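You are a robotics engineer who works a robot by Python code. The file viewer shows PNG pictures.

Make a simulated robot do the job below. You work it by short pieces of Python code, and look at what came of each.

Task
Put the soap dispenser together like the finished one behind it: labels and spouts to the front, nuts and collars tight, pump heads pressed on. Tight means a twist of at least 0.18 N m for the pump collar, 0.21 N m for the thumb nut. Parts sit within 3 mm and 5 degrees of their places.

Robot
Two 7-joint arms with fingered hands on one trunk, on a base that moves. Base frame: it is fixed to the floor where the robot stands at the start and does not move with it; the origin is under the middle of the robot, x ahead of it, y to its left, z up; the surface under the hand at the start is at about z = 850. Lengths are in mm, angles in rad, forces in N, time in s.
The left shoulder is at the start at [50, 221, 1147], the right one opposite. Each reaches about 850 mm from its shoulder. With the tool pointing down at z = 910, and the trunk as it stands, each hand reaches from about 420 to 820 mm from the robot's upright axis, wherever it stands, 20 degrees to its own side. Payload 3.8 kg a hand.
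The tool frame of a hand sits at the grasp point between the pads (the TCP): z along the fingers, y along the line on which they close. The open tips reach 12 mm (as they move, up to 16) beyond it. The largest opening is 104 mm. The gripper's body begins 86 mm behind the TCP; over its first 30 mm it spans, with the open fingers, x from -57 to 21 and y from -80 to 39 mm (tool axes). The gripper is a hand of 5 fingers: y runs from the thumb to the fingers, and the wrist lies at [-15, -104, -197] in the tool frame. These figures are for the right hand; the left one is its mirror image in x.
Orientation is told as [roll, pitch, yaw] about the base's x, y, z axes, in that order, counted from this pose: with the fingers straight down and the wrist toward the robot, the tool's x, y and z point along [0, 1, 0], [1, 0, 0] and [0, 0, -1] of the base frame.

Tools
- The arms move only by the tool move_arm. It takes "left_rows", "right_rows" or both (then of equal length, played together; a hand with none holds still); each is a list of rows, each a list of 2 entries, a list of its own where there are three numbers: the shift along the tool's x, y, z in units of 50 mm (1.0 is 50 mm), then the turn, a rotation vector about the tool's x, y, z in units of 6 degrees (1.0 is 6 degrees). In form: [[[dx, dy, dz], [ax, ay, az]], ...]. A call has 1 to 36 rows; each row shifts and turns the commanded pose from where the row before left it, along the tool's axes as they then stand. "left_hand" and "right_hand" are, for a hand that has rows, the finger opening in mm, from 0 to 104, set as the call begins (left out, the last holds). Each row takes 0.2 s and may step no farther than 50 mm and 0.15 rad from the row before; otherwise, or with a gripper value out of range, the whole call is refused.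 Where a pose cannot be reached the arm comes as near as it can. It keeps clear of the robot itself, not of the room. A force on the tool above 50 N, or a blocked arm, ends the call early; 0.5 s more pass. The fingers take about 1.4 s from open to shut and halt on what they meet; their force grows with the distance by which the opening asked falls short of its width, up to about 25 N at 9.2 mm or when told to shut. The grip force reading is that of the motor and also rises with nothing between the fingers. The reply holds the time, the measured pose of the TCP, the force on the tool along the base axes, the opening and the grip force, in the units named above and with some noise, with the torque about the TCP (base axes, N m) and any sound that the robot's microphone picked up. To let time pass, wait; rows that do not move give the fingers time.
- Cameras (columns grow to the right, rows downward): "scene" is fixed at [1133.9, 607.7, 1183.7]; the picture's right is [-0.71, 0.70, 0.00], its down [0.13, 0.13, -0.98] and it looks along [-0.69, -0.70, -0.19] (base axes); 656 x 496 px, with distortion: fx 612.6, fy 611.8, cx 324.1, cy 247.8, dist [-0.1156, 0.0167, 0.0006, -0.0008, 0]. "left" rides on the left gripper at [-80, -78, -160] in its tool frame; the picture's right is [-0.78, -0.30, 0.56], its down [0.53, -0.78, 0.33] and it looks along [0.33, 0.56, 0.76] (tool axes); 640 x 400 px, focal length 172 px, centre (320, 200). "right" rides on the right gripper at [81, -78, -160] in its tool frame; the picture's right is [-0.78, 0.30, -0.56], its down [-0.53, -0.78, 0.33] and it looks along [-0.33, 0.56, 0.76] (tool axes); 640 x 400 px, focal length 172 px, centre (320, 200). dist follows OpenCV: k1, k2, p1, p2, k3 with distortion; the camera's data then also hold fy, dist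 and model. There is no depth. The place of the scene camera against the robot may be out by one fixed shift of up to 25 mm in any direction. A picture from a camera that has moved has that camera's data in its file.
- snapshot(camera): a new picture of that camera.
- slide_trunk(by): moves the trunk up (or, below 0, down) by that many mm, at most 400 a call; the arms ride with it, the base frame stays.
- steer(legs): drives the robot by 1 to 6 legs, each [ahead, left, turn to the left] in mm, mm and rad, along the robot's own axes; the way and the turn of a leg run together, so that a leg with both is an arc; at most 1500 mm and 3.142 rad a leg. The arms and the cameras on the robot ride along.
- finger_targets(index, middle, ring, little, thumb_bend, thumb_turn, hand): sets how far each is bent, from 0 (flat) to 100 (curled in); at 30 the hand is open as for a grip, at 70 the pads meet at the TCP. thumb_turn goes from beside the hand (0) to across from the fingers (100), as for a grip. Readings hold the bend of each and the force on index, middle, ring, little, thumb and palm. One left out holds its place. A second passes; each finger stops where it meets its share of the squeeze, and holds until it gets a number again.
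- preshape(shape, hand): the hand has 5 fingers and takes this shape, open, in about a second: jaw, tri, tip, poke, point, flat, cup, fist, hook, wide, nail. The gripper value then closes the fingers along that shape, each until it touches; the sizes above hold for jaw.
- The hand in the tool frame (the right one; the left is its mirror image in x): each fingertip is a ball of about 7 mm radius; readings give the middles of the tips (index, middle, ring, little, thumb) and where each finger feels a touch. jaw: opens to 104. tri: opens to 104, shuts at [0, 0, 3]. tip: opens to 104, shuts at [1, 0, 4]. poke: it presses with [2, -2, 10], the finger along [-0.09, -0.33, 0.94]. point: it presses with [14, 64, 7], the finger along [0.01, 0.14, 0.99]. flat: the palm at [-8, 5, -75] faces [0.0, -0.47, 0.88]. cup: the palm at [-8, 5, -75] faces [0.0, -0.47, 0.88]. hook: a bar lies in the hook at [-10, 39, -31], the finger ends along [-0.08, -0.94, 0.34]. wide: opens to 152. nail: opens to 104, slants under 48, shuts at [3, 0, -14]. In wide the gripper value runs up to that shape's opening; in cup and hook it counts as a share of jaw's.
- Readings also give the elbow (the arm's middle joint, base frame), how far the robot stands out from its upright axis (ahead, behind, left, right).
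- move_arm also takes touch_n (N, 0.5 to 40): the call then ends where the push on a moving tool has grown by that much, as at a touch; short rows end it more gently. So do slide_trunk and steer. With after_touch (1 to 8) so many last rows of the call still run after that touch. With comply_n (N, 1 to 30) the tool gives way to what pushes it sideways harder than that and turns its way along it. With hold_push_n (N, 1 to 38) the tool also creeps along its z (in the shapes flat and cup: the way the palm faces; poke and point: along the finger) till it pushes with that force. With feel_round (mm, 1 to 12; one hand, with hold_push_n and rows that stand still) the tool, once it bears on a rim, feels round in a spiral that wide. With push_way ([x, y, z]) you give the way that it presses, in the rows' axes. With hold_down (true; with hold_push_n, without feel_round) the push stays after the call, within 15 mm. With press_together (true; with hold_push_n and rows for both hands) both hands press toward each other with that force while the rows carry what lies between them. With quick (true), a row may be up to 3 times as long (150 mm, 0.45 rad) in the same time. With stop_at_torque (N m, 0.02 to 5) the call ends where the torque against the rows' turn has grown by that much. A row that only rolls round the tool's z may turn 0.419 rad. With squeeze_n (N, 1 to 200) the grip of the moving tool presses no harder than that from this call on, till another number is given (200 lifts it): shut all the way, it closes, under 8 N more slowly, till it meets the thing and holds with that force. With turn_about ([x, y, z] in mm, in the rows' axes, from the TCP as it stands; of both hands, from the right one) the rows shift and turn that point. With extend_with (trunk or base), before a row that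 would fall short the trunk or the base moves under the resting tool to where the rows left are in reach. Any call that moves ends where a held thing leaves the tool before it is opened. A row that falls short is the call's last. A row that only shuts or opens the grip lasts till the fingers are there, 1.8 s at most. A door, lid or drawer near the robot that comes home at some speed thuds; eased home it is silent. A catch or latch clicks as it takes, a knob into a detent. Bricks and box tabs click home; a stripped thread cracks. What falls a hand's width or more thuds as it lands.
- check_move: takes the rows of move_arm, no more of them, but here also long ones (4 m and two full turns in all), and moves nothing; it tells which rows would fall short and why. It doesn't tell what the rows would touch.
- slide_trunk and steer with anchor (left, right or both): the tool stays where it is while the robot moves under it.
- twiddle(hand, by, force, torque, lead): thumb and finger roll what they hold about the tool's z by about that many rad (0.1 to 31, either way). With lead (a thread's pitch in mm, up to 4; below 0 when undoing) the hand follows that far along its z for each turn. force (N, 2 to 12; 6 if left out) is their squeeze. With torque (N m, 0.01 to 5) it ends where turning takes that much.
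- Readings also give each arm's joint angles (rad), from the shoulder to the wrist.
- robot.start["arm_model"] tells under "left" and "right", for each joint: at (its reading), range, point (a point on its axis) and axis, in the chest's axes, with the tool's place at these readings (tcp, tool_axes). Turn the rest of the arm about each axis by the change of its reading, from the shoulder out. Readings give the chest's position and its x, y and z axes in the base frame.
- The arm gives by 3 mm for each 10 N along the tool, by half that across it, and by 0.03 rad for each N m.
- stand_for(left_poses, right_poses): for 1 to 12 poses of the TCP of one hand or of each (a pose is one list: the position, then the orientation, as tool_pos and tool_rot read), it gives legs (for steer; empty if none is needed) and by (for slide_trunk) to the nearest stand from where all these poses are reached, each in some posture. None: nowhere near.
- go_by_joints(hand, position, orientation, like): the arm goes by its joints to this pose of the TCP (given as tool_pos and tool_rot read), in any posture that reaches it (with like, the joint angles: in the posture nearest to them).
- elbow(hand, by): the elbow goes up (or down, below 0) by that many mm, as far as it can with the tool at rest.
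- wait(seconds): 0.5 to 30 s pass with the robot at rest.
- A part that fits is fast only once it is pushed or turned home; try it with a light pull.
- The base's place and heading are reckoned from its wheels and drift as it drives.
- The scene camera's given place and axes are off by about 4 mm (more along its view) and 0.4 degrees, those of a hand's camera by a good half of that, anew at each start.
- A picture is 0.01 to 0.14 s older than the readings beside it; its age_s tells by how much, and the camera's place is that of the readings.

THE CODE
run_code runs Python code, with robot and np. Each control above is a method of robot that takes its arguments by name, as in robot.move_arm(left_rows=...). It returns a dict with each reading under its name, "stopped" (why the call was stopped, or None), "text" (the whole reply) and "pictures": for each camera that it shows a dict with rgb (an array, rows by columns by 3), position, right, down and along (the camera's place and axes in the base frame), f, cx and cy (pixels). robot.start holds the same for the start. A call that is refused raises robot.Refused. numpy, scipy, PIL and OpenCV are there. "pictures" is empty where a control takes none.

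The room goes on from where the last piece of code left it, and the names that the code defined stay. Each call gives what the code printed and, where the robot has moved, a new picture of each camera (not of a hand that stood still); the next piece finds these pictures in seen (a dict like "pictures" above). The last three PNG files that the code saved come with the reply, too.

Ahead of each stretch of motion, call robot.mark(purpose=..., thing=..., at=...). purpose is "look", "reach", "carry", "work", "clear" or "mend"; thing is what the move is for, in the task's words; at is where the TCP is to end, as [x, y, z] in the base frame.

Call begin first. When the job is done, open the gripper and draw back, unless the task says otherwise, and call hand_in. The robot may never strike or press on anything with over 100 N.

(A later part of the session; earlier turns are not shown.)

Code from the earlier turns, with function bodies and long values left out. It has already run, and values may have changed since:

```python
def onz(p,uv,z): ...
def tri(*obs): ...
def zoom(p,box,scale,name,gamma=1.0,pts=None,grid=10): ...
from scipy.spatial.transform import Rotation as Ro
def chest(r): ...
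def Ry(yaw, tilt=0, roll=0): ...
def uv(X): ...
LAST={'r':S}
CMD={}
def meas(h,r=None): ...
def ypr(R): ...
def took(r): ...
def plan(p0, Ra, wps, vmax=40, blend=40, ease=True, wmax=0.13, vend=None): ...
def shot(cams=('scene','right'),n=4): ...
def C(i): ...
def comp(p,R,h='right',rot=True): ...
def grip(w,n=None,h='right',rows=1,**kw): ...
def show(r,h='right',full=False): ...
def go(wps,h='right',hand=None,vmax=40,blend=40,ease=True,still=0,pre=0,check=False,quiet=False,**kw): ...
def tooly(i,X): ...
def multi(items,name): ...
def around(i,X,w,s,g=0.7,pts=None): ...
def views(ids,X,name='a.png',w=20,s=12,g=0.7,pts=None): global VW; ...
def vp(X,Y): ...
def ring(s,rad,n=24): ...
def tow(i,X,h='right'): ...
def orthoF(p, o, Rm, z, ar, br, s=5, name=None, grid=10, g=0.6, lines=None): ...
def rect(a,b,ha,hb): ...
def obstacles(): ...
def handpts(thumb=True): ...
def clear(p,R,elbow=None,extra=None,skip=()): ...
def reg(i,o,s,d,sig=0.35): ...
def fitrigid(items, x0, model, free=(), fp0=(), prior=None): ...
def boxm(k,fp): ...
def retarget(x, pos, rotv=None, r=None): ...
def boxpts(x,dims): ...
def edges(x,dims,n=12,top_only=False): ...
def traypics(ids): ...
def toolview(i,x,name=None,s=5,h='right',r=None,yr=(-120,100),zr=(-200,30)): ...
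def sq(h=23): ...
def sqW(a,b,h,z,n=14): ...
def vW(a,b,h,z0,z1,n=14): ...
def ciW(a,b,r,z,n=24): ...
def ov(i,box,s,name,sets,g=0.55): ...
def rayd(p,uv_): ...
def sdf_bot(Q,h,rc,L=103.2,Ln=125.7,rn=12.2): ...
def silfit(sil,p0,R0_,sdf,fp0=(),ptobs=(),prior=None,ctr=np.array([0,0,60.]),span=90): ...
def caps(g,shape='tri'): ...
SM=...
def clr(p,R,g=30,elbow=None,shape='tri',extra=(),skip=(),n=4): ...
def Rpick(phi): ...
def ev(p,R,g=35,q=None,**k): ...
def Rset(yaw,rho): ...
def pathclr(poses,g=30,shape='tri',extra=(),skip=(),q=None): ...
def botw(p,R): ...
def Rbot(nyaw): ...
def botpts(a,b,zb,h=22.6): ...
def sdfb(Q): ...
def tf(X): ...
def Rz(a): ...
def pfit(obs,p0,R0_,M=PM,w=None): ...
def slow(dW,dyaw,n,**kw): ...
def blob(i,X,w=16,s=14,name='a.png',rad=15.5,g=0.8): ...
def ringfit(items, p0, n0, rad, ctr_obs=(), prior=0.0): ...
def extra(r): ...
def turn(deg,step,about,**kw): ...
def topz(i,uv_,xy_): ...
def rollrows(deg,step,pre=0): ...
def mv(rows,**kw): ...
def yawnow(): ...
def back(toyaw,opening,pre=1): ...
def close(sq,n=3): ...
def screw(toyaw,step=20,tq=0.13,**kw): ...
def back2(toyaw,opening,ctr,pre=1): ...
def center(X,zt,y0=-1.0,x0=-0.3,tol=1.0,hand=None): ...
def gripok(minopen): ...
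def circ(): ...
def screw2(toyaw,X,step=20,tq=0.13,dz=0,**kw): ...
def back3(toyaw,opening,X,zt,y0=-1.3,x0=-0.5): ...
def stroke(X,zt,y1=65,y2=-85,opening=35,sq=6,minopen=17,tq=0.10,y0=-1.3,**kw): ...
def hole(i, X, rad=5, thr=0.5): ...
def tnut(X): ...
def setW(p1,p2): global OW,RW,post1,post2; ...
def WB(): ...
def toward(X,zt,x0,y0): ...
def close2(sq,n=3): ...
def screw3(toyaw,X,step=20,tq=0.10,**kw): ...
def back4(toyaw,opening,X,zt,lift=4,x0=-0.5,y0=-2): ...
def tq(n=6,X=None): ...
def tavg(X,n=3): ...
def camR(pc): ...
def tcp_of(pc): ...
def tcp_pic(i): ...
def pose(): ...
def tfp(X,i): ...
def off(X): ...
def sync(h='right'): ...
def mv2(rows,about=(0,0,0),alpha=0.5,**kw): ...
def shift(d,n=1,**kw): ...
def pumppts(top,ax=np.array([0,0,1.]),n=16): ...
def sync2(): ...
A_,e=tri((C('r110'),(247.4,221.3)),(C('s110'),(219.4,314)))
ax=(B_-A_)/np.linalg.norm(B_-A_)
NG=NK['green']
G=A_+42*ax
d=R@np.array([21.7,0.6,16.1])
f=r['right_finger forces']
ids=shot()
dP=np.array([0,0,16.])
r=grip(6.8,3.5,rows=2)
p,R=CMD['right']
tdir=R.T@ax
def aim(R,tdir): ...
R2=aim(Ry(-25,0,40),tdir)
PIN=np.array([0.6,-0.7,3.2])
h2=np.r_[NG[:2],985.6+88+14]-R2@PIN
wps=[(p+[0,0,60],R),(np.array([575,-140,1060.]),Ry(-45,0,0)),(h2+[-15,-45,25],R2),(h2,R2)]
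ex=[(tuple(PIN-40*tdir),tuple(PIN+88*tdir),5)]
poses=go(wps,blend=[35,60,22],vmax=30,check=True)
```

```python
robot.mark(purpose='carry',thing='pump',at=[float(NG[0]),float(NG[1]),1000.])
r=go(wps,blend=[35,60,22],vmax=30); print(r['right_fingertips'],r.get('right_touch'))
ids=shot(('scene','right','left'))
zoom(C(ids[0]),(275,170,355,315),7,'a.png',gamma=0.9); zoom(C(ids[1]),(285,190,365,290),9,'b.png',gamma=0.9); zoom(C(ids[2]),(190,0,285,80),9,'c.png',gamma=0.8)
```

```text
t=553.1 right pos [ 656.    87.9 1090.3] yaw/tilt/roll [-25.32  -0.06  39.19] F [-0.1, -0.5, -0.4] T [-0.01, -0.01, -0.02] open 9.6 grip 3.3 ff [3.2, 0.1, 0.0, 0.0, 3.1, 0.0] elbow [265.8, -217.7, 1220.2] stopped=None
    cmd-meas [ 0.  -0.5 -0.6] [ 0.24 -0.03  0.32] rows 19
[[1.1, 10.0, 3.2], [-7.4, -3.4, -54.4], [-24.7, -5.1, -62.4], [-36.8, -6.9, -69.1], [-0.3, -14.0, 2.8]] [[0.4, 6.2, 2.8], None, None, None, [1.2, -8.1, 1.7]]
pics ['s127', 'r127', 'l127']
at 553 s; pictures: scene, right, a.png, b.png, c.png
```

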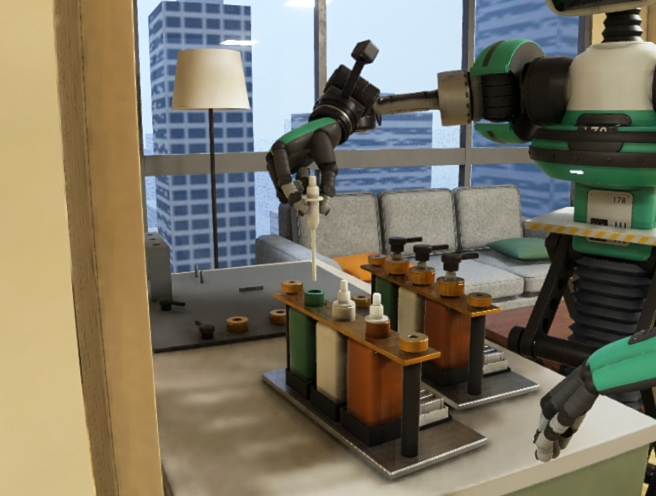

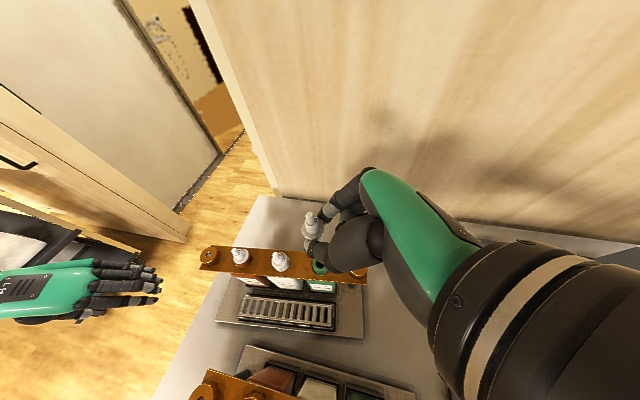

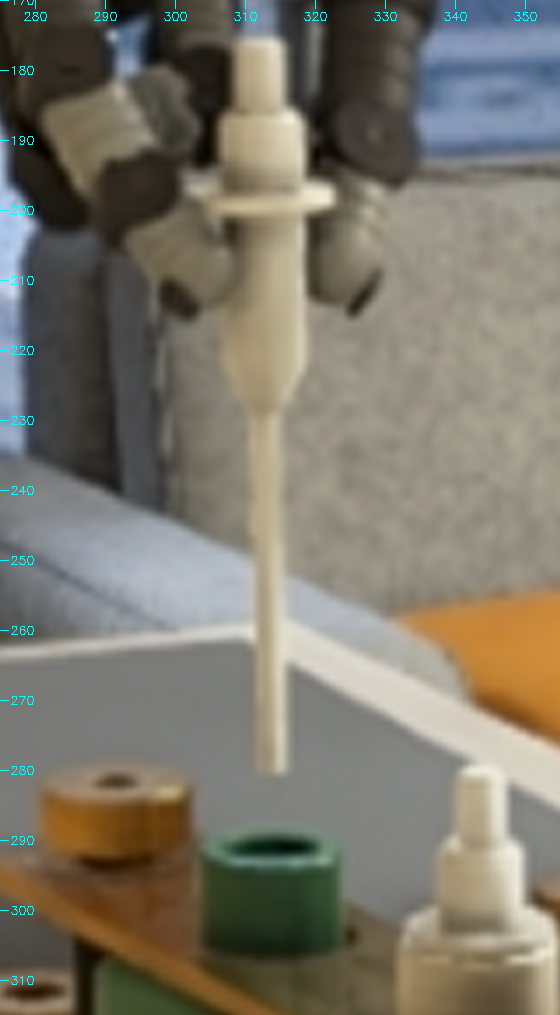

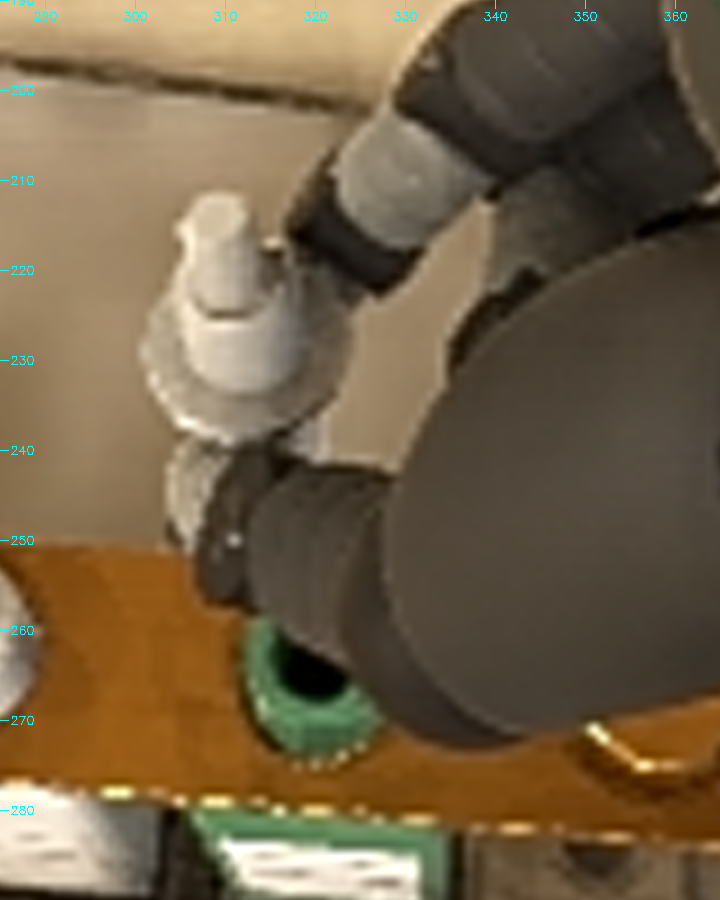

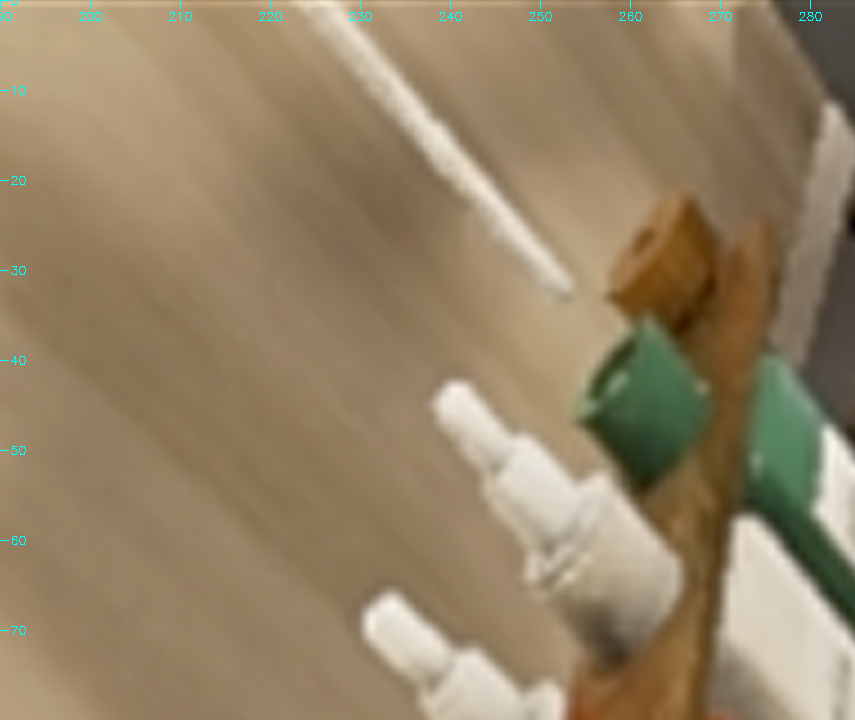

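```python
S_,R__,L_=C('s127'),C('r127'),C('l127')
tt,e=tri((S_,(313.7,280.0)),(L_,(252.8,32.2))); print('tip',tt,e)
st_,e=tri((S_,(312,175.8)),(R__,(309.3,214.6))); print('stem',st_,e)
mo,e=tri((S_,(313.7,291)),(L_,(258.2,41.0))); mo2,e2=tri((S_,(313.7,291)),(R__,(319.7,263.3))); print('mouth',mo,e,mo2,e2)
axp=(st_-tt)/np.linalg.norm(st_-tt); print(axp,np.linalg.norm(st_-tt))
ov('l127',(190,0,285,80),9,'c.png',[pumppts(st_,axp),np.array([tt+axp*k for k in range(0,60,4)])],g=0.8)
```

```text
tip [652.8  87.3 999.2] [0.8, 0.8]
stem [ 657.3   90.1 1125.8] [0.5, 0.5]
mouth [654.8  89.3 985.7] [0.5, 0.5] [654.7  89.2 985.2] [0.0, 0.0]
[0.04 0.02 1.  ] 126.71089140243619
at 553 s; pictures: c.png
```

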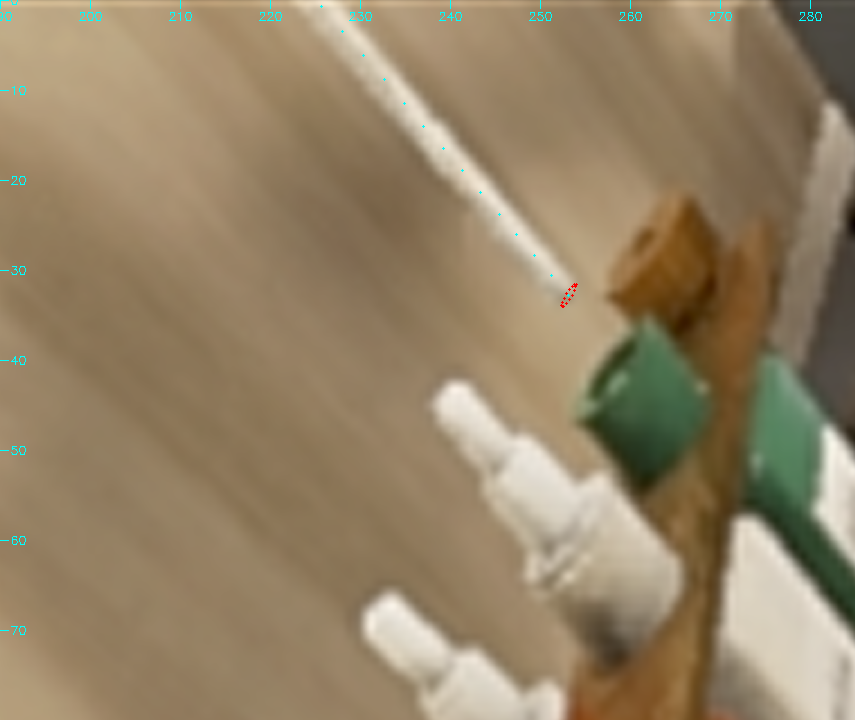

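```python
p,R=CMD['right']; print(clr(p+[0,0,-90],R,24,np.array(LAST['r']['right_elbow'])-[0,0,50],'tip',skip=('greenN','green')))
go([(p+[1.0,1.2,-8],R),(p+[1.0,1.2,-25],R),(p+[-0.4,0.4,-72],R)],vmax=18,blend=5)
ids=shot(('scene','right','left'))
zoom(C(ids[0]),(280,235,350,310),9,'a.png',gamma=0.9); zoom(C(ids[2]),(220,0,290,70),10,'c.png',gamma=0.8)
```

```text
[('post1', 13), ('cream', 41), ('creamN', 46), ('creamP', 51)]
t=554.8 right pos [ 655.8   88.2 1018.9] yaw/tilt/roll [-25.32  -0.06  39.19] F [0.6, -0.3, -0.3] T [0.03, 0.01, 0.02] open 8.9 grip 3.2 ff [3.0, 0.1, 0.0, 0.1, 2.9, 0.0] elbow [260.1, -213.6, 1190.5] stopped=None
    cmd-meas [-0.2 -0.4 -1.2] [ 0.24 -0.03  0.32] rows 7
pics ['s128', 'r128', 'l128']
at 555 s; pictures: scene, right, a.png, c.png
```

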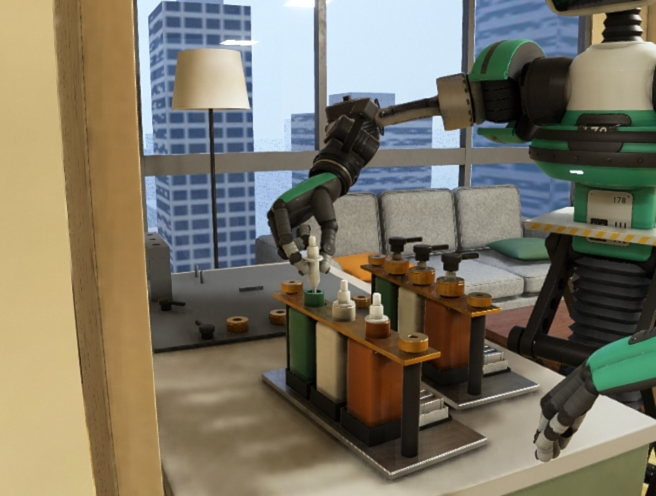

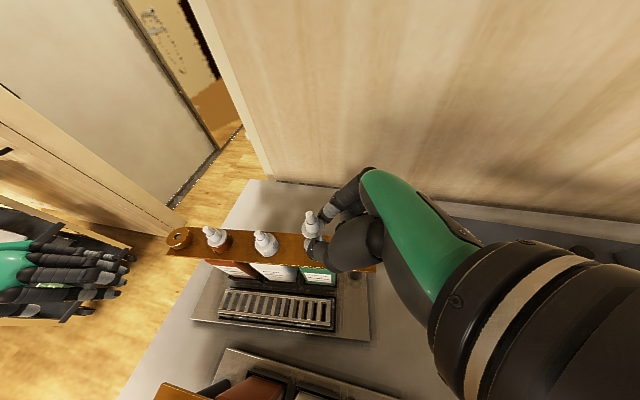

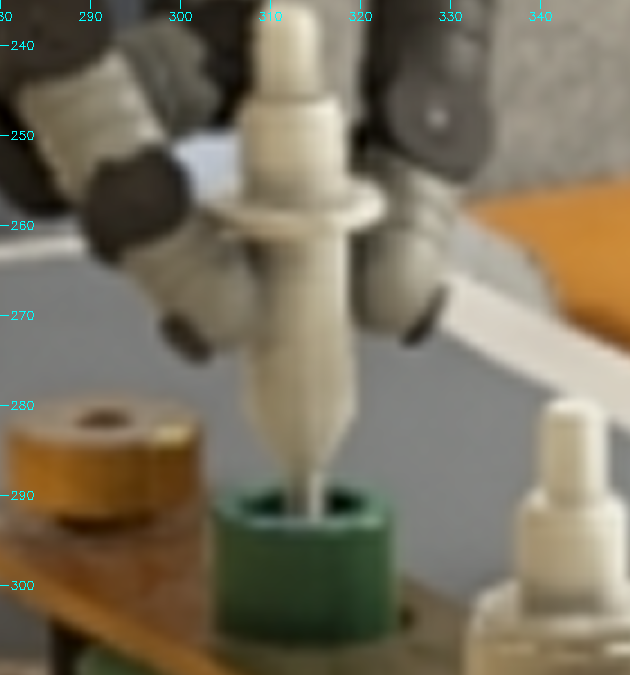

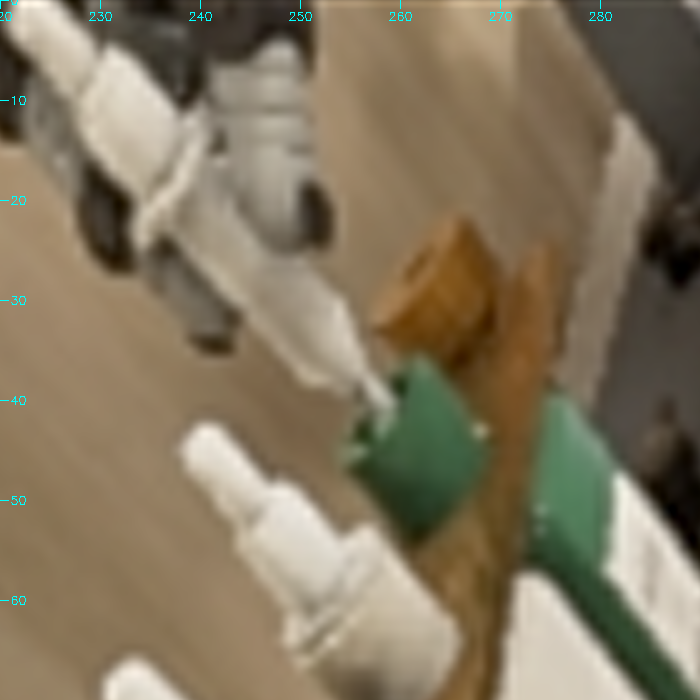

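```python
p,R=CMD['right']
r=go([(p+[-0.3,0.2,-19],R)],vmax=8,touch_n=2.5)
print(pose()[0],r['right_finger forces'])
if not r['stopped'] or pose()[0][2]<1004:
    grip(36,rows=3)
ids=shot(('scene','right','left'))
zoom(C(ids[0]),(275,245,395,340),7,'a.png',gamma=0.9)
```

```text
t=556.2 right pos [656.5  89.3 999.3] yaw/tilt/roll [-25.32  -0.06  39.19] F [-0.4, -0.6, 0.0] T [-0.03, 0.0, -0.01] open 8.9 grip 3.5 ff [2.9, 0.1, 0.0, 0.0, 2.9, 0.1] elbow [263.6, -212.3, 1185.1] stopped=None
    cmd-meas [-1.2 -1.3 -0.6] [ 0.24 -0.03  0.32] rows 5
[657.26  89.78 999.04] [2.9, 0.1, 0.0, 0.0, 2.9, 0.1]
t=558.2 right pos [656.5  89.2 999.5] yaw/tilt/roll [-25.32  -0.06  39.19] F [0.1, 0.5, 1.0] T [0.01, 0.03, 0.01] open 33.0 grip 0.1 ff [0.0, 0.1, 0.0, 0.0, 0.0, 0.0] elbow [263.6, -212.3, 1185.1] stopped=None
    {'right_mean force': [-0.01, -0.1, -0.06]}
    tips [[0.3, 26.2, 4.3], [-9.1, -4.0, -47.7], [-24.9, -7.0, -54.1], [-37.3, -8.0, -61.8], [-0.8, -26.1, 2.8]] q [1.258, 0.939, -1.433, 1.778, 0.661, -0.768, 1.838] chest [40.8, 228.2, 1252.7]
pics ['s129', 'r129', 'l129']
at 558 s; pictures: scene, right, a.png
```

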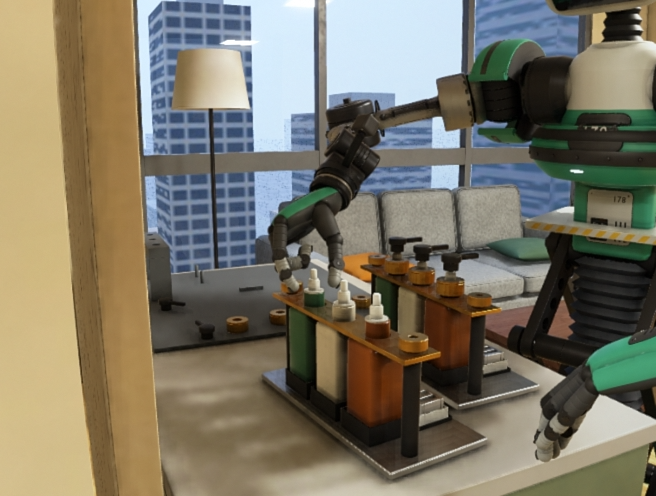

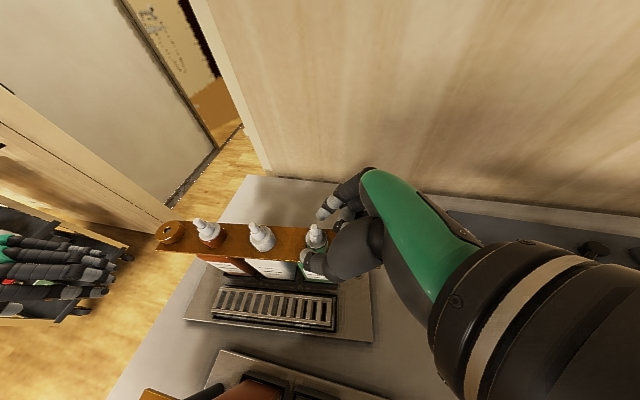

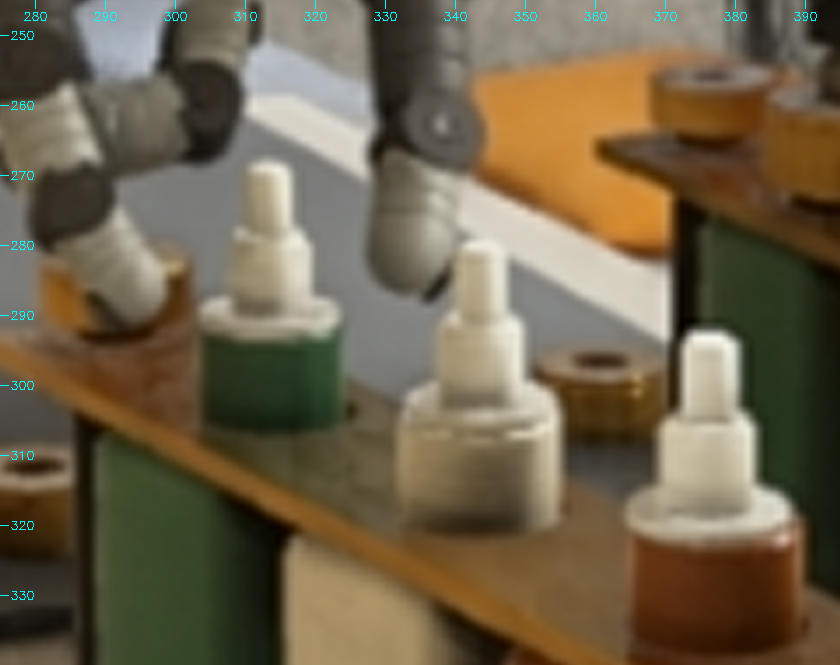

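```python
NG=np.array([654.8,89.3,985.5]); NC=np.array([670.3,154.5,985.5]); NO=np.array([686.2,218.5,985.5])
for k,N in [('green',NG),('cream',NC),('orange',NO)]:
    SM[k+'P']=(N[0],N[1],4.2,1014); SM[k+'B']=(N[0],N[1],7,1002); SM[k+'N']=(N[0],N[1],19,992)
ch=chest(LAST['r']); q0=np.array(LAST['r']['right_joint angles'])
for k,N in [('green',NG),('cream',NC),('orange',NO)]:
    q=None
    for yw in [75,65,55,45,-50,-60,-70,-80,-90]:
        R=Ry(yw); q,e=ev(np.r_[N[:2],987]+R@[0,1.5,0],R,30.5,q=q,skip=(k,k+'N',k+'P',k+'B'),n=3); print(k,yw,e[0],e[3],e[7])
for nm,yws in [('colA',[30,45,55,65]),('colB',[-21]),('colC',[0,20,45,55])]:
    for yw in yws: print(nm,yw,ev(np.r_[SM[nm][:2],872.5],Ry(yw),33,skip=(nm,'mat'))[1])
```

```text
green 75 0.1 0.76 [('creamN', -3), ('post1', 3), ('creamP', 4)]
green 65 0.0 0.83 [('creamN', -4), ('creamP', 1), ('creamB', 4)]
green 55 0.0 0.9 [('creamN', -3), ('creamP', 4), ('creamB', 6)]
green 45 0.0 0.96 [('creamN', 1), ('creamP', 11), ('creamB', 12)]
green -50 0.0 0.44 [('post1', 14), ('cream', 24), ('creamN', 27)]
green -60 0.0 0.38 [('post1', 7), ('cream', 20), ('creamN', 21)]
green -70 0.1 0.33 [('post1', 1), ('creamN', 16), ('cream', 17)]
green -80 0.1 0.28 [('post1', -2), ('creamN', 12), ('cream', 15)]
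green -90 0.1 0.22 [('post1', -4), ('creamN', 9), ('cream', 14)]
cream 75 0.0 0.75 [('orangeN', -3), ('orangeP', 4), ('orangeB', 5)]
cream 65 0.0 0.82 [('orangeN', -5), ('orangeP', 0), ('orangeB', 3)]
cream 55 0.0 0.87 [('orangeN', -4), ('orangeP', 3), ('orangeB', 5)]
cream 45 0.0 0.9 [('orangeN', 0), ('orangeP', 10), ('orangeB', 10)]
cream -50 0.0 0.42 [('greenP', 15), ('green', 16), ('greenN', 17)]
cream -60 0.0 0.36 [('greenN', 9), ('green', 14), ('greenP', 17)]
cream -70 0.1 0.3 [('greenN', 2), ('greenB', 13), ('greenP', 13)]
cream -80 0.2 0.24 [('greenN', -2), ('greenP', 5), ('greenB', 7)]
cream -90 5.1 0.12 [('greenN', -4), ('greenP', 1), ('greenB', 4)]
orange 75 0.1 0.53 [('post2', 0), ('creamN', 6), ('creamB', 12)]
orange 65 0.0 0.61 [('post2', -3), ('creamN', 7), ('creamB', 14)]
orange 55 0.0 0.67 [('post2', -2), ('creamN', 10), ('cream', 15)]
orange 45 0.0 0.71 [('post2', 2), ('creamN', 15), ('cream', 17)]
orange -50 0.1 0.29 [('creamP', 14), ('cream', 16), ('creamN', 16)]
orange -60 0.8 0.14 [('creamN', 9), ('cream', 14), ('creamP', 16)]
orange -70 9.3 0.03 [('creamN', 2), ('creamB', 12), ('creamP', 13)]
orange -80 20.8 0.02 [('creamN', -3), ('creamP', 5), ('creamB', 6)]
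orange -90 31.9 0.02 [('creamN', -5), ('creamP', 1), ('creamB', 3)]
colA 30 (0.1, 0.01, 'mg', 1.15, 3, 'elb', array([ 183., -244., 1139.]), [('headA', 1), ('headA_s', 19), ('colB', 30), ('headC', 113)])
colA 45 (0.1, 0.01, 'mg', 1.02, 5, 'elb', array([ 201., -232., 1130.]), [('headA', 12), ('headA_s', 29), ('colB', 39), ('wall', 113)])
colA 55 (0.0, 0.01, 'mg', 0.8, 4, 'elb', array([ 227., -233., 1169.]), [('headA', 18), ('headA_s', 34), ('colB', 45), ('wall', 114)])
colA 65 (0.0, 0.0, 'mg', 0.88, 5, 'elb', array([ 245., -220., 1164.]), [('headA', 24), ('headA_s', 37), ('colB', 51), ('wall', 116)])
colB -21 (0.0, 0.0, 'mg', 0.56, 3, 'elb', array([ 132., -271., 1174.]), [('colA', 6), ('mnut', 40), ('headC', 43), ('mplate', 53)])
colC 0 (0.2, 0.02, 'mg', 0.1, 3, 'elb', array([  68., -281., 1305.]), [('headC', 31), ('mplate', 91), ('colB', 92), ('mnut', 95)])
colC 20 (0.2, 0.02, 'mg', 0.19, 3, 'elb', array([  66., -279., 1316.]), [('headC', 42), ('mplate', 79), ('mnut', 82), ('colB', 96)])
colC 45 (0.1, 0.01, 'mg', 0.33, 3, 'elb', array([  50., -283., 1287.]), [('headC', 47), ('mplate', 75), ('mnut', 78), ('colB', 100)])
colC 55 (0.1, 0.02, 'mg', 0.39, 3, 'elb', array([  53., -284., 1277.]), [('headC', 48), ('mplate', 75), ('mnut', 79), ('colB', 101)])
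at 558 s; pictures: none, as the robot has not moved
```

```python
zoom(C('r129'),(305,185,375,255),11,'b.png',gamma=0.6); zoom(C('s129'),(265,235,335,300),11,'a.png',gamma=0.6); zoom(C('l129'),(205,0,275,60),11,'c.png',gamma=0.6)
```

```text
at 558 s; pictures: b.png, a.png, c.png
```

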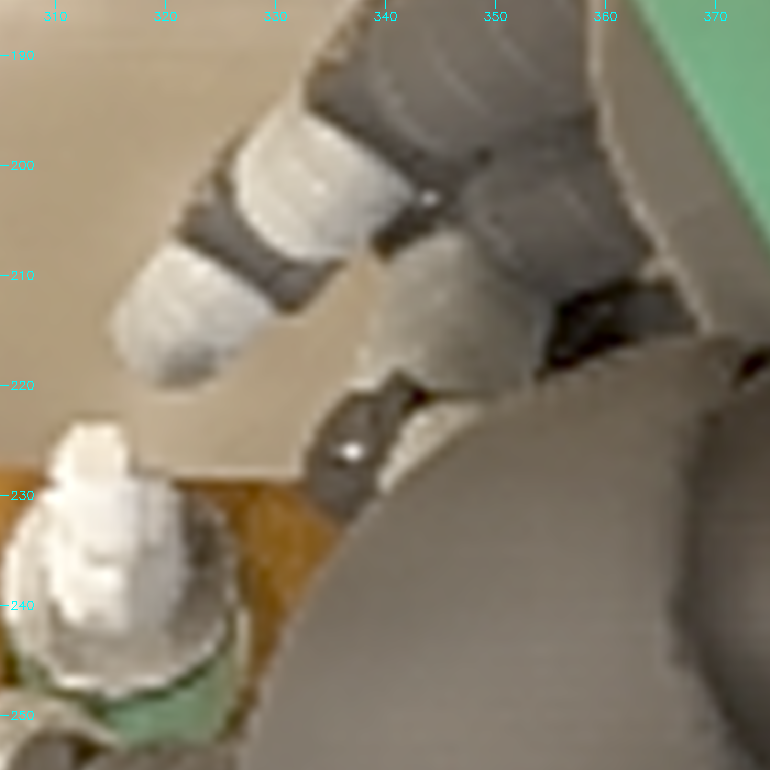

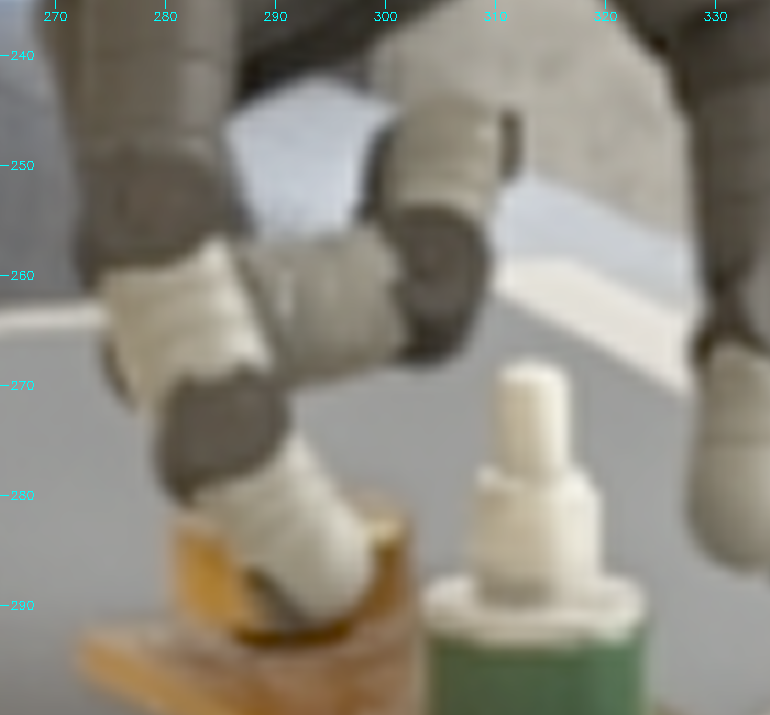

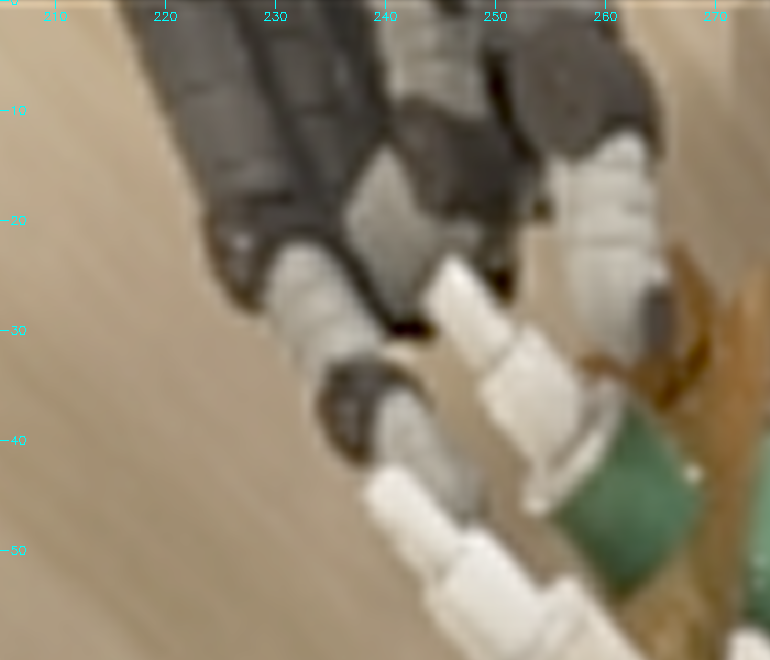

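```python
sync2(); p,R=CMD['right']; p1=p+R@[0,0,-45]+[0,0,20]
CA=np.array([587.2,-166.6,876]); Rc=Ry(48); pc_=np.r_[CA[:2],872.5]+Rc@[0,1.2,0]
wps=[(np.array([605,-80,1030.]),Ry(15,0,10)),(pc_+[0,0,70],Rc),(pc_+[0,0,26],Rc)]
poses=plan(p1,R,wps,42,[60,30]); pathclr(poses,34)
robot.mark(purpose='reach',thing='pump collar',at=[float(v) for v in pc_])
go([(p1,R)],vmax=40)
took(robot.preshape(shape='tri',hand='right'))
go(wps,hand=50,vmax=42,blend=[60,30])
ids=shot(); print(blob(ids[1],CA,24,14,'b.png',19),blob(ids[0],CA,16,16,'a.png',19),tfp(CA,ids[1]))
```

```text
margin 0.65 [('colA', 17), ('headA', 21), ('mat', 28), ('headA_s', 35), ('colB', 45), ('greenP', 48), ('post1', 49)]
t=559.5 right pos [ 642.4   63.2 1051.3] yaw/tilt/roll [-25.32  -0.17  39.19] F [-0.8, 0.0, 0.1] T [0.02, -0.02, -0.04] open 33.0 grip 0.0 ff [0.0, 0.0, 0.0, 0.1, 0.0, 0.0] elbow [243.0, -234.6, 1206.1] stopped=None
    cmd-meas [2.4 0.6 3. ] [0.   0.22 0.07] rows 4
t=563.9 right pos [ 588.1 -166.2  896.3] yaw/tilt/roll [48.07 -0.23  0.06] F [0.1, 0.5, -0.6] T [0.0, 0.01, -0.03] open 49.9 grip 0.1 ff [0.0, 0.0, 0.0, 0.1, 0.0, 0.0] elbow [216.1, -247.5, 1188.0] stopped=None
    cmd-meas [-0.1  0.5  2.2] [-0.21  0.11 -0.07] rows 15
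pics ['s130', 'r130']
(282, 212) (220, 302) [-0.9 -0.1 21.2]
at 564 s; pictures: scene, right, b.png, a.png
```

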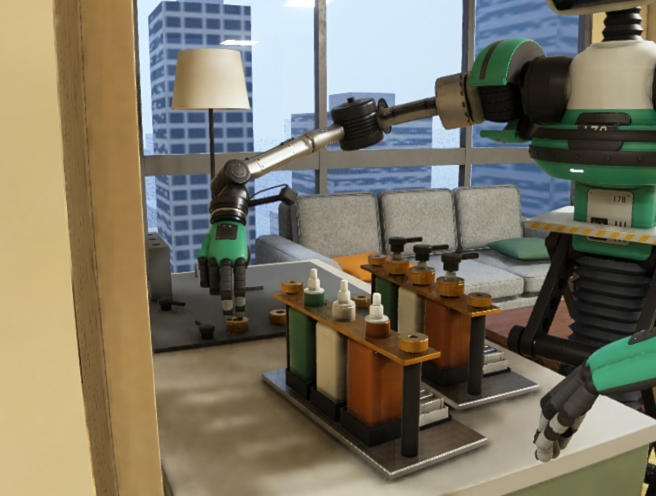

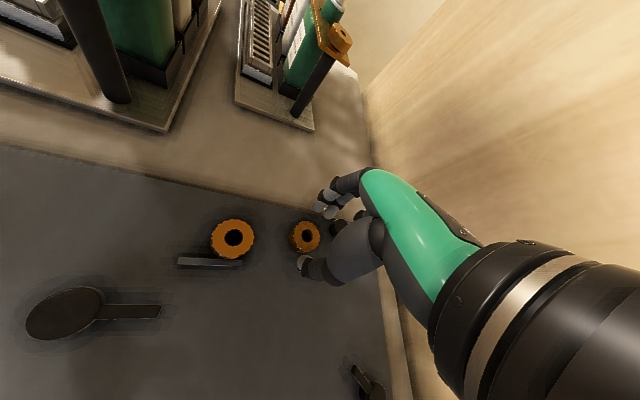

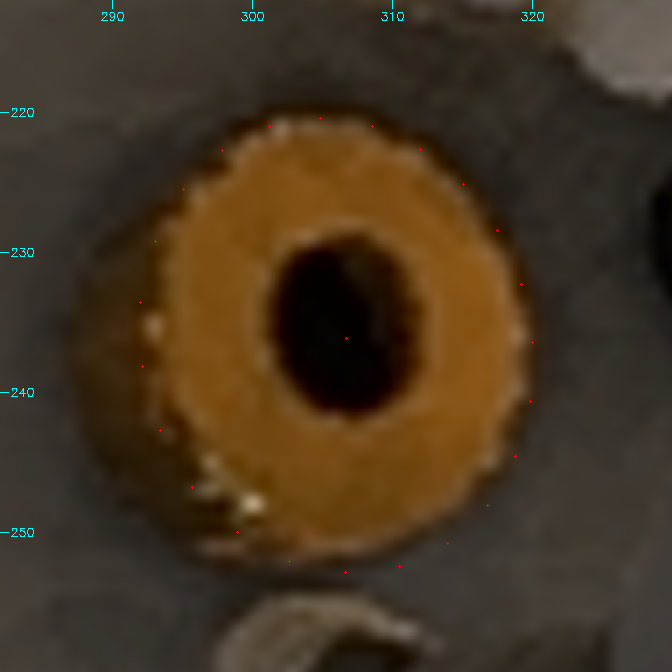

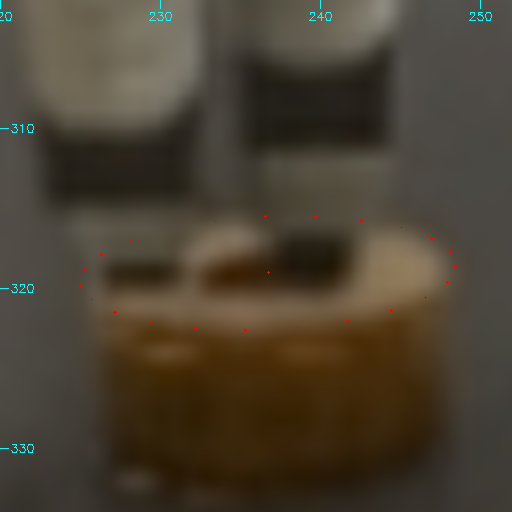

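```python
X=onz(C('r130'),(306.7,235.2),876); o=tfp(X,'r130'); print(X,o)
p,R=CMD['right']; z=(tcp_pic('r130')[0][2]+meas('right')[0][2]+p[2])/3
d=R@np.array([o[0]+0.2,o[1]+1.0,0])+[0,0,873-z]
r=go([(p+[d[0],d[1],-6],R),(p+d,R)],vmax=12,blend=3,touch_n=4)
r=grip(0,12,rows=5); print(circ(),gripok(24))
ids=shot(); zoom(C(ids[1]),(286,201,346,261),11,'b.png',gamma=0.7)
```

```text
[ 587.59 -165.55  876.  ] [-0.5  0.9 21.2]
t=565.5 right pos [ 589.4 -164.7  874.7] yaw/tilt/roll [47.96 -0.23  0.17] F [-0.5, 0.3, 0.0] T [0.01, 0.01, 0.02] open 49.9 grip 0.0 ff [0.0, 0.0, 0.0, 0.1, 0.0, 0.1] elbow [219.2, -241.4, 1179.3] stopped=None
    cmd-meas [ 0.1  0.2 -0.5] [-0.29  0.03  0.04] rows 4
t=567.6 right pos [ 589.5 -164.6  872.9] yaw/tilt/roll [47.96 -0.23  0.17] F [0.4, -0.4, 0.4] T [-0.05, 0.0, 0.0] open 26.4 grip 10.0 ff [6.3, 3.8, 0.0, 0.0, 10.1, 0.0] elbow [219.7, -242.3, 1178.0] stopped=None
    {'right_mean force': [-0.12, 0.04, 0.12], 'right_touch': [[7.7, 16.0, 3.9], [-5.7, 15.1, 3.9], None, None, [0.5, -18.2, 3.3]]}
    tips [[9.3, 19.7, 4.0], [-9.0, 19.1, 4.1], [-24.3, -5.3, -63.2], [-35.9, -7.0, -68.8], [-0.6, -23.3, 3.4]] q [1.107, 1.101, -1.37, 1.162, 2.07, -0.848, -1.101] chest [39.3, 227.7, 1253.0]
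(array([ 0.82, -0.99]), 22.358122420012506) True
pics ['s131', 'r131']
at 568 s; pictures: scene, right, b.png
```

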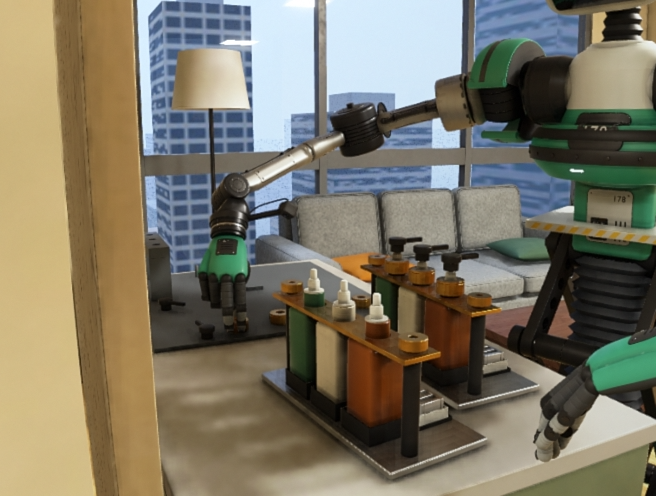

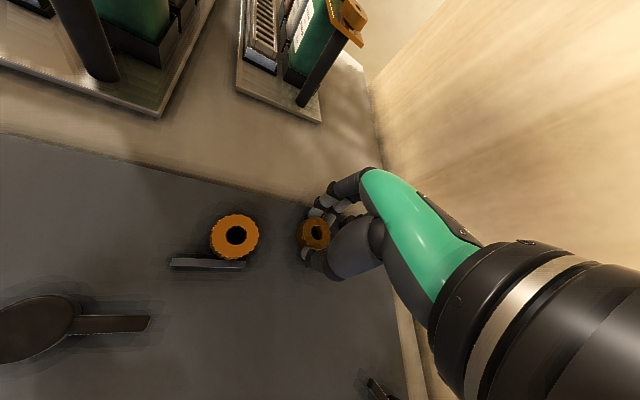

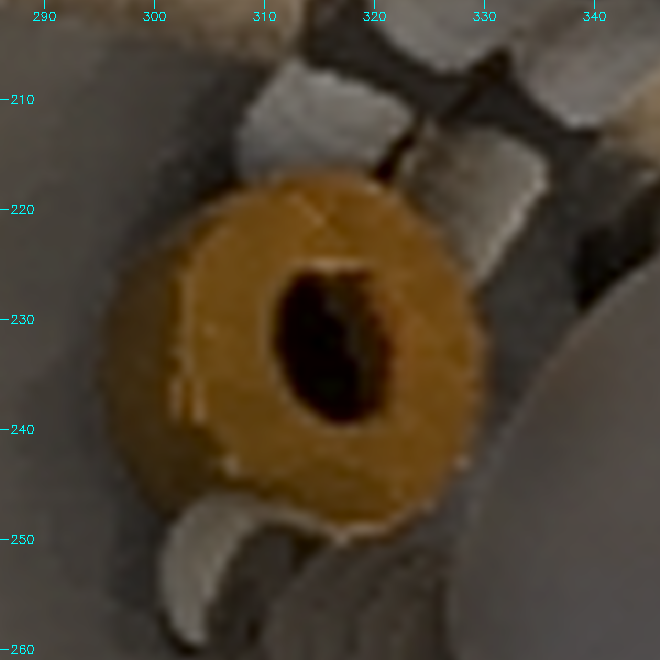

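```python
Xc=onz(C('r131'),(316.3,232.2),876); oc=tfp(Xc,'r131'); print(oc); SM.pop('colA',None)
sync2(); p,R=CMD['right']; R2=Ry(45); OC=np.array([0.7,-0.8,-3.0])
h2=np.r_[NC[:2],1034]-R2@[OC[0],OC[1],0]
wps=[(p+[0,0,70],R),(np.array([640,0,1065.]),R2),(h2+[0,0,26],R2),(h2,R2)]
poses=plan(p,R,wps,40,[40,60,22]); pathclr(poses,24,extra=[((0,0,-3),(0,0,-3),19)],skip=('mat',))
robot.mark(purpose='carry',thing='pump collar',at=[float(NC[0]),float(NC[1]),993.])
r=go(wps,blend=[40,60,22]); print(circ())
ids=shot(('scene','right','left'))
zoom(C(ids[0]),(310,240,380,325),9,'a.png',gamma=0.8); zoom(C(ids[1]),(276,201,346,261),11,'b.png',gamma=0.9); zoom(C(ids[2]),(205,10,275,80),10,'c.png',gamma=0.8)
```

```text
[ 0.9 -1.  -3. ]
margin 0.85 [('creamP', 4), ('headA', 16), ('creamB', 16), ('creamN', 26), ('headA_s', 29), ('orangeP', 30), ('greenP', 34)]
t=570.8 right pos [ 669.1  154.9 1033.4] yaw/tilt/roll [45.26  0.11 -0.06] F [-0.4, 0.7, 0.1] T [0.01, -0.04, 0.0] open 26.4 grip 12.4 ff [8.3, 4.7, 0.0, 0.0, 12.7, 0.0] elbow [340.2, -129.3, 1231.1] stopped=None
    cmd-meas [ 2.3 -0.3  0.6] [ 0.12 -0.04 -0.26] rows 14
(array([ 0.82, -0.99]), 22.358122420012506)
pics ['s132', 'r132', 'l132']
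at 571 s; pictures: scene, right, a.png, b.png, c.png
```

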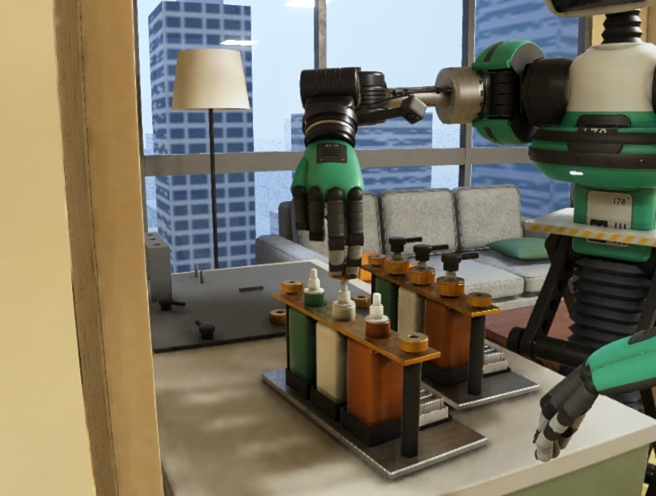

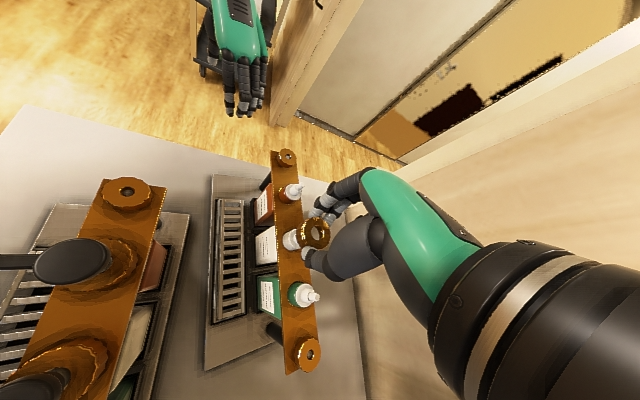

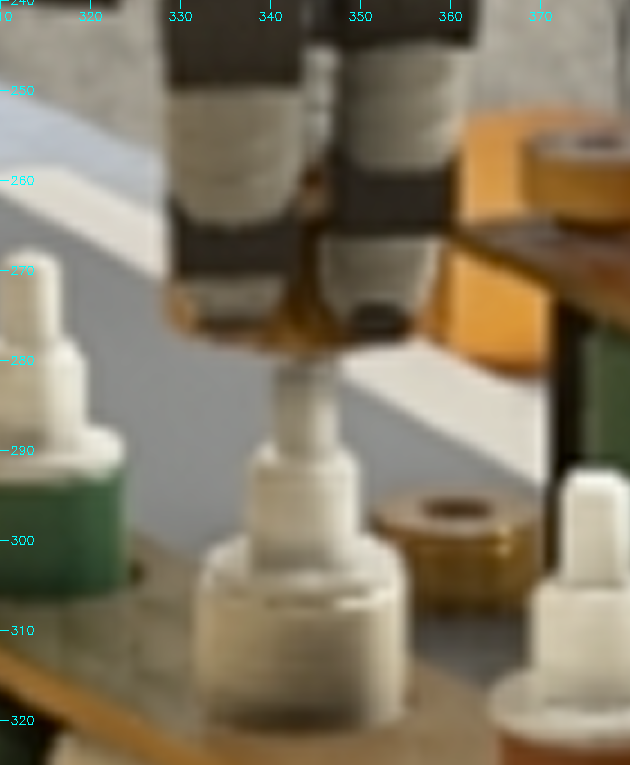

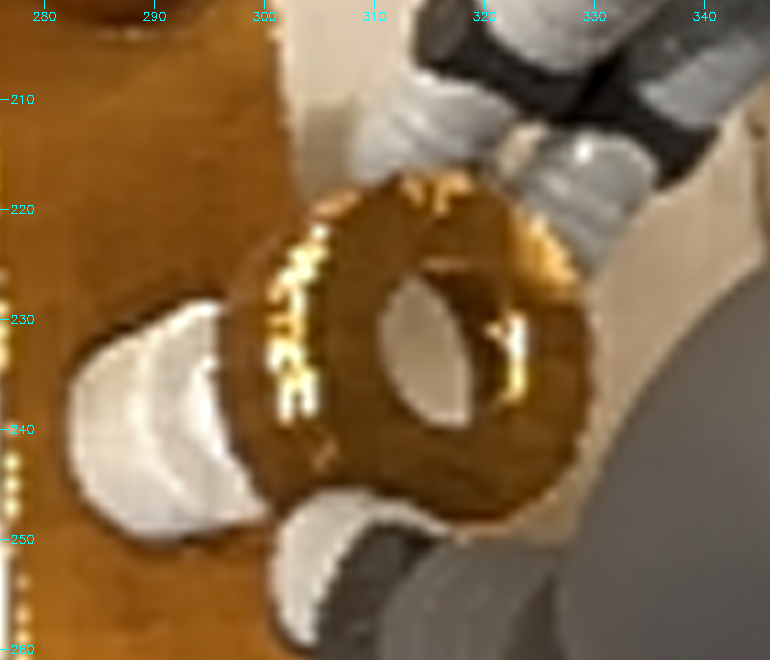

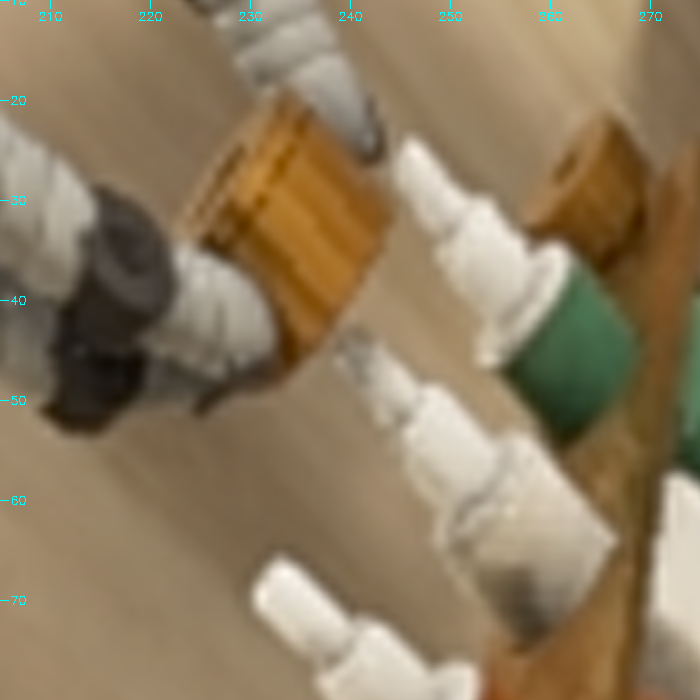

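```python
def colpts(top,r=18,h=17.3,n=48,ax=np.array([0,0,1.])): 
    e1=np.cross(ax,[1,0,0]); e1/=np.linalg.norm(e1); e2=np.cross(ax,e1)
    return np.array([np.array(top)-ax*dz+rr*(np.cos(t)*e1+np.sin(t)*e2) for t in np.linspace(0,6.28,n) for dz,rr in ((0,r),(h,r),(0,8))])
def seatpts(N): 
    return np.array([np.r_[N[:2],z]+r*np.array([np.cos(t),np.sin(t),0]) for z,r in [(1013.3,4),(1001.3,6.7),(988,12),(969.8,12.2)] for t in np.linspace(0,6.28,28)])
Xc,e=tri((C('r132'),(316.4,232.3)),(C('l132'),(227.3,27.8))); print(Xc,e,tfp(Xc,'r132'))
Xs,e=tri((C('s129'),(343.7,280.3)),(C('l132'),(240.2,44.5))); print(Xs,e)
ov('s132',(310,240,380,325),9,'a.png',[colpts(Xc),seatpts(NC)],g=0.8); ov('r132',(276,201,346,261),11,'b.png',[colpts(Xc),seatpts(NC)],g=1.2); ov('l132',(205,10,275,80),10,'c.png',[colpts(Xc),seatpts(NC)],g=0.8)
```

```text
[ 666.6  153.5 1037.1] [0.5, 0.5] [ 1.3 -1.4 -4.9]
[ 669.4  154.1 1013.3] [0.5, 0.5]
at 571 s; pictures: a.png, b.png, c.png
```

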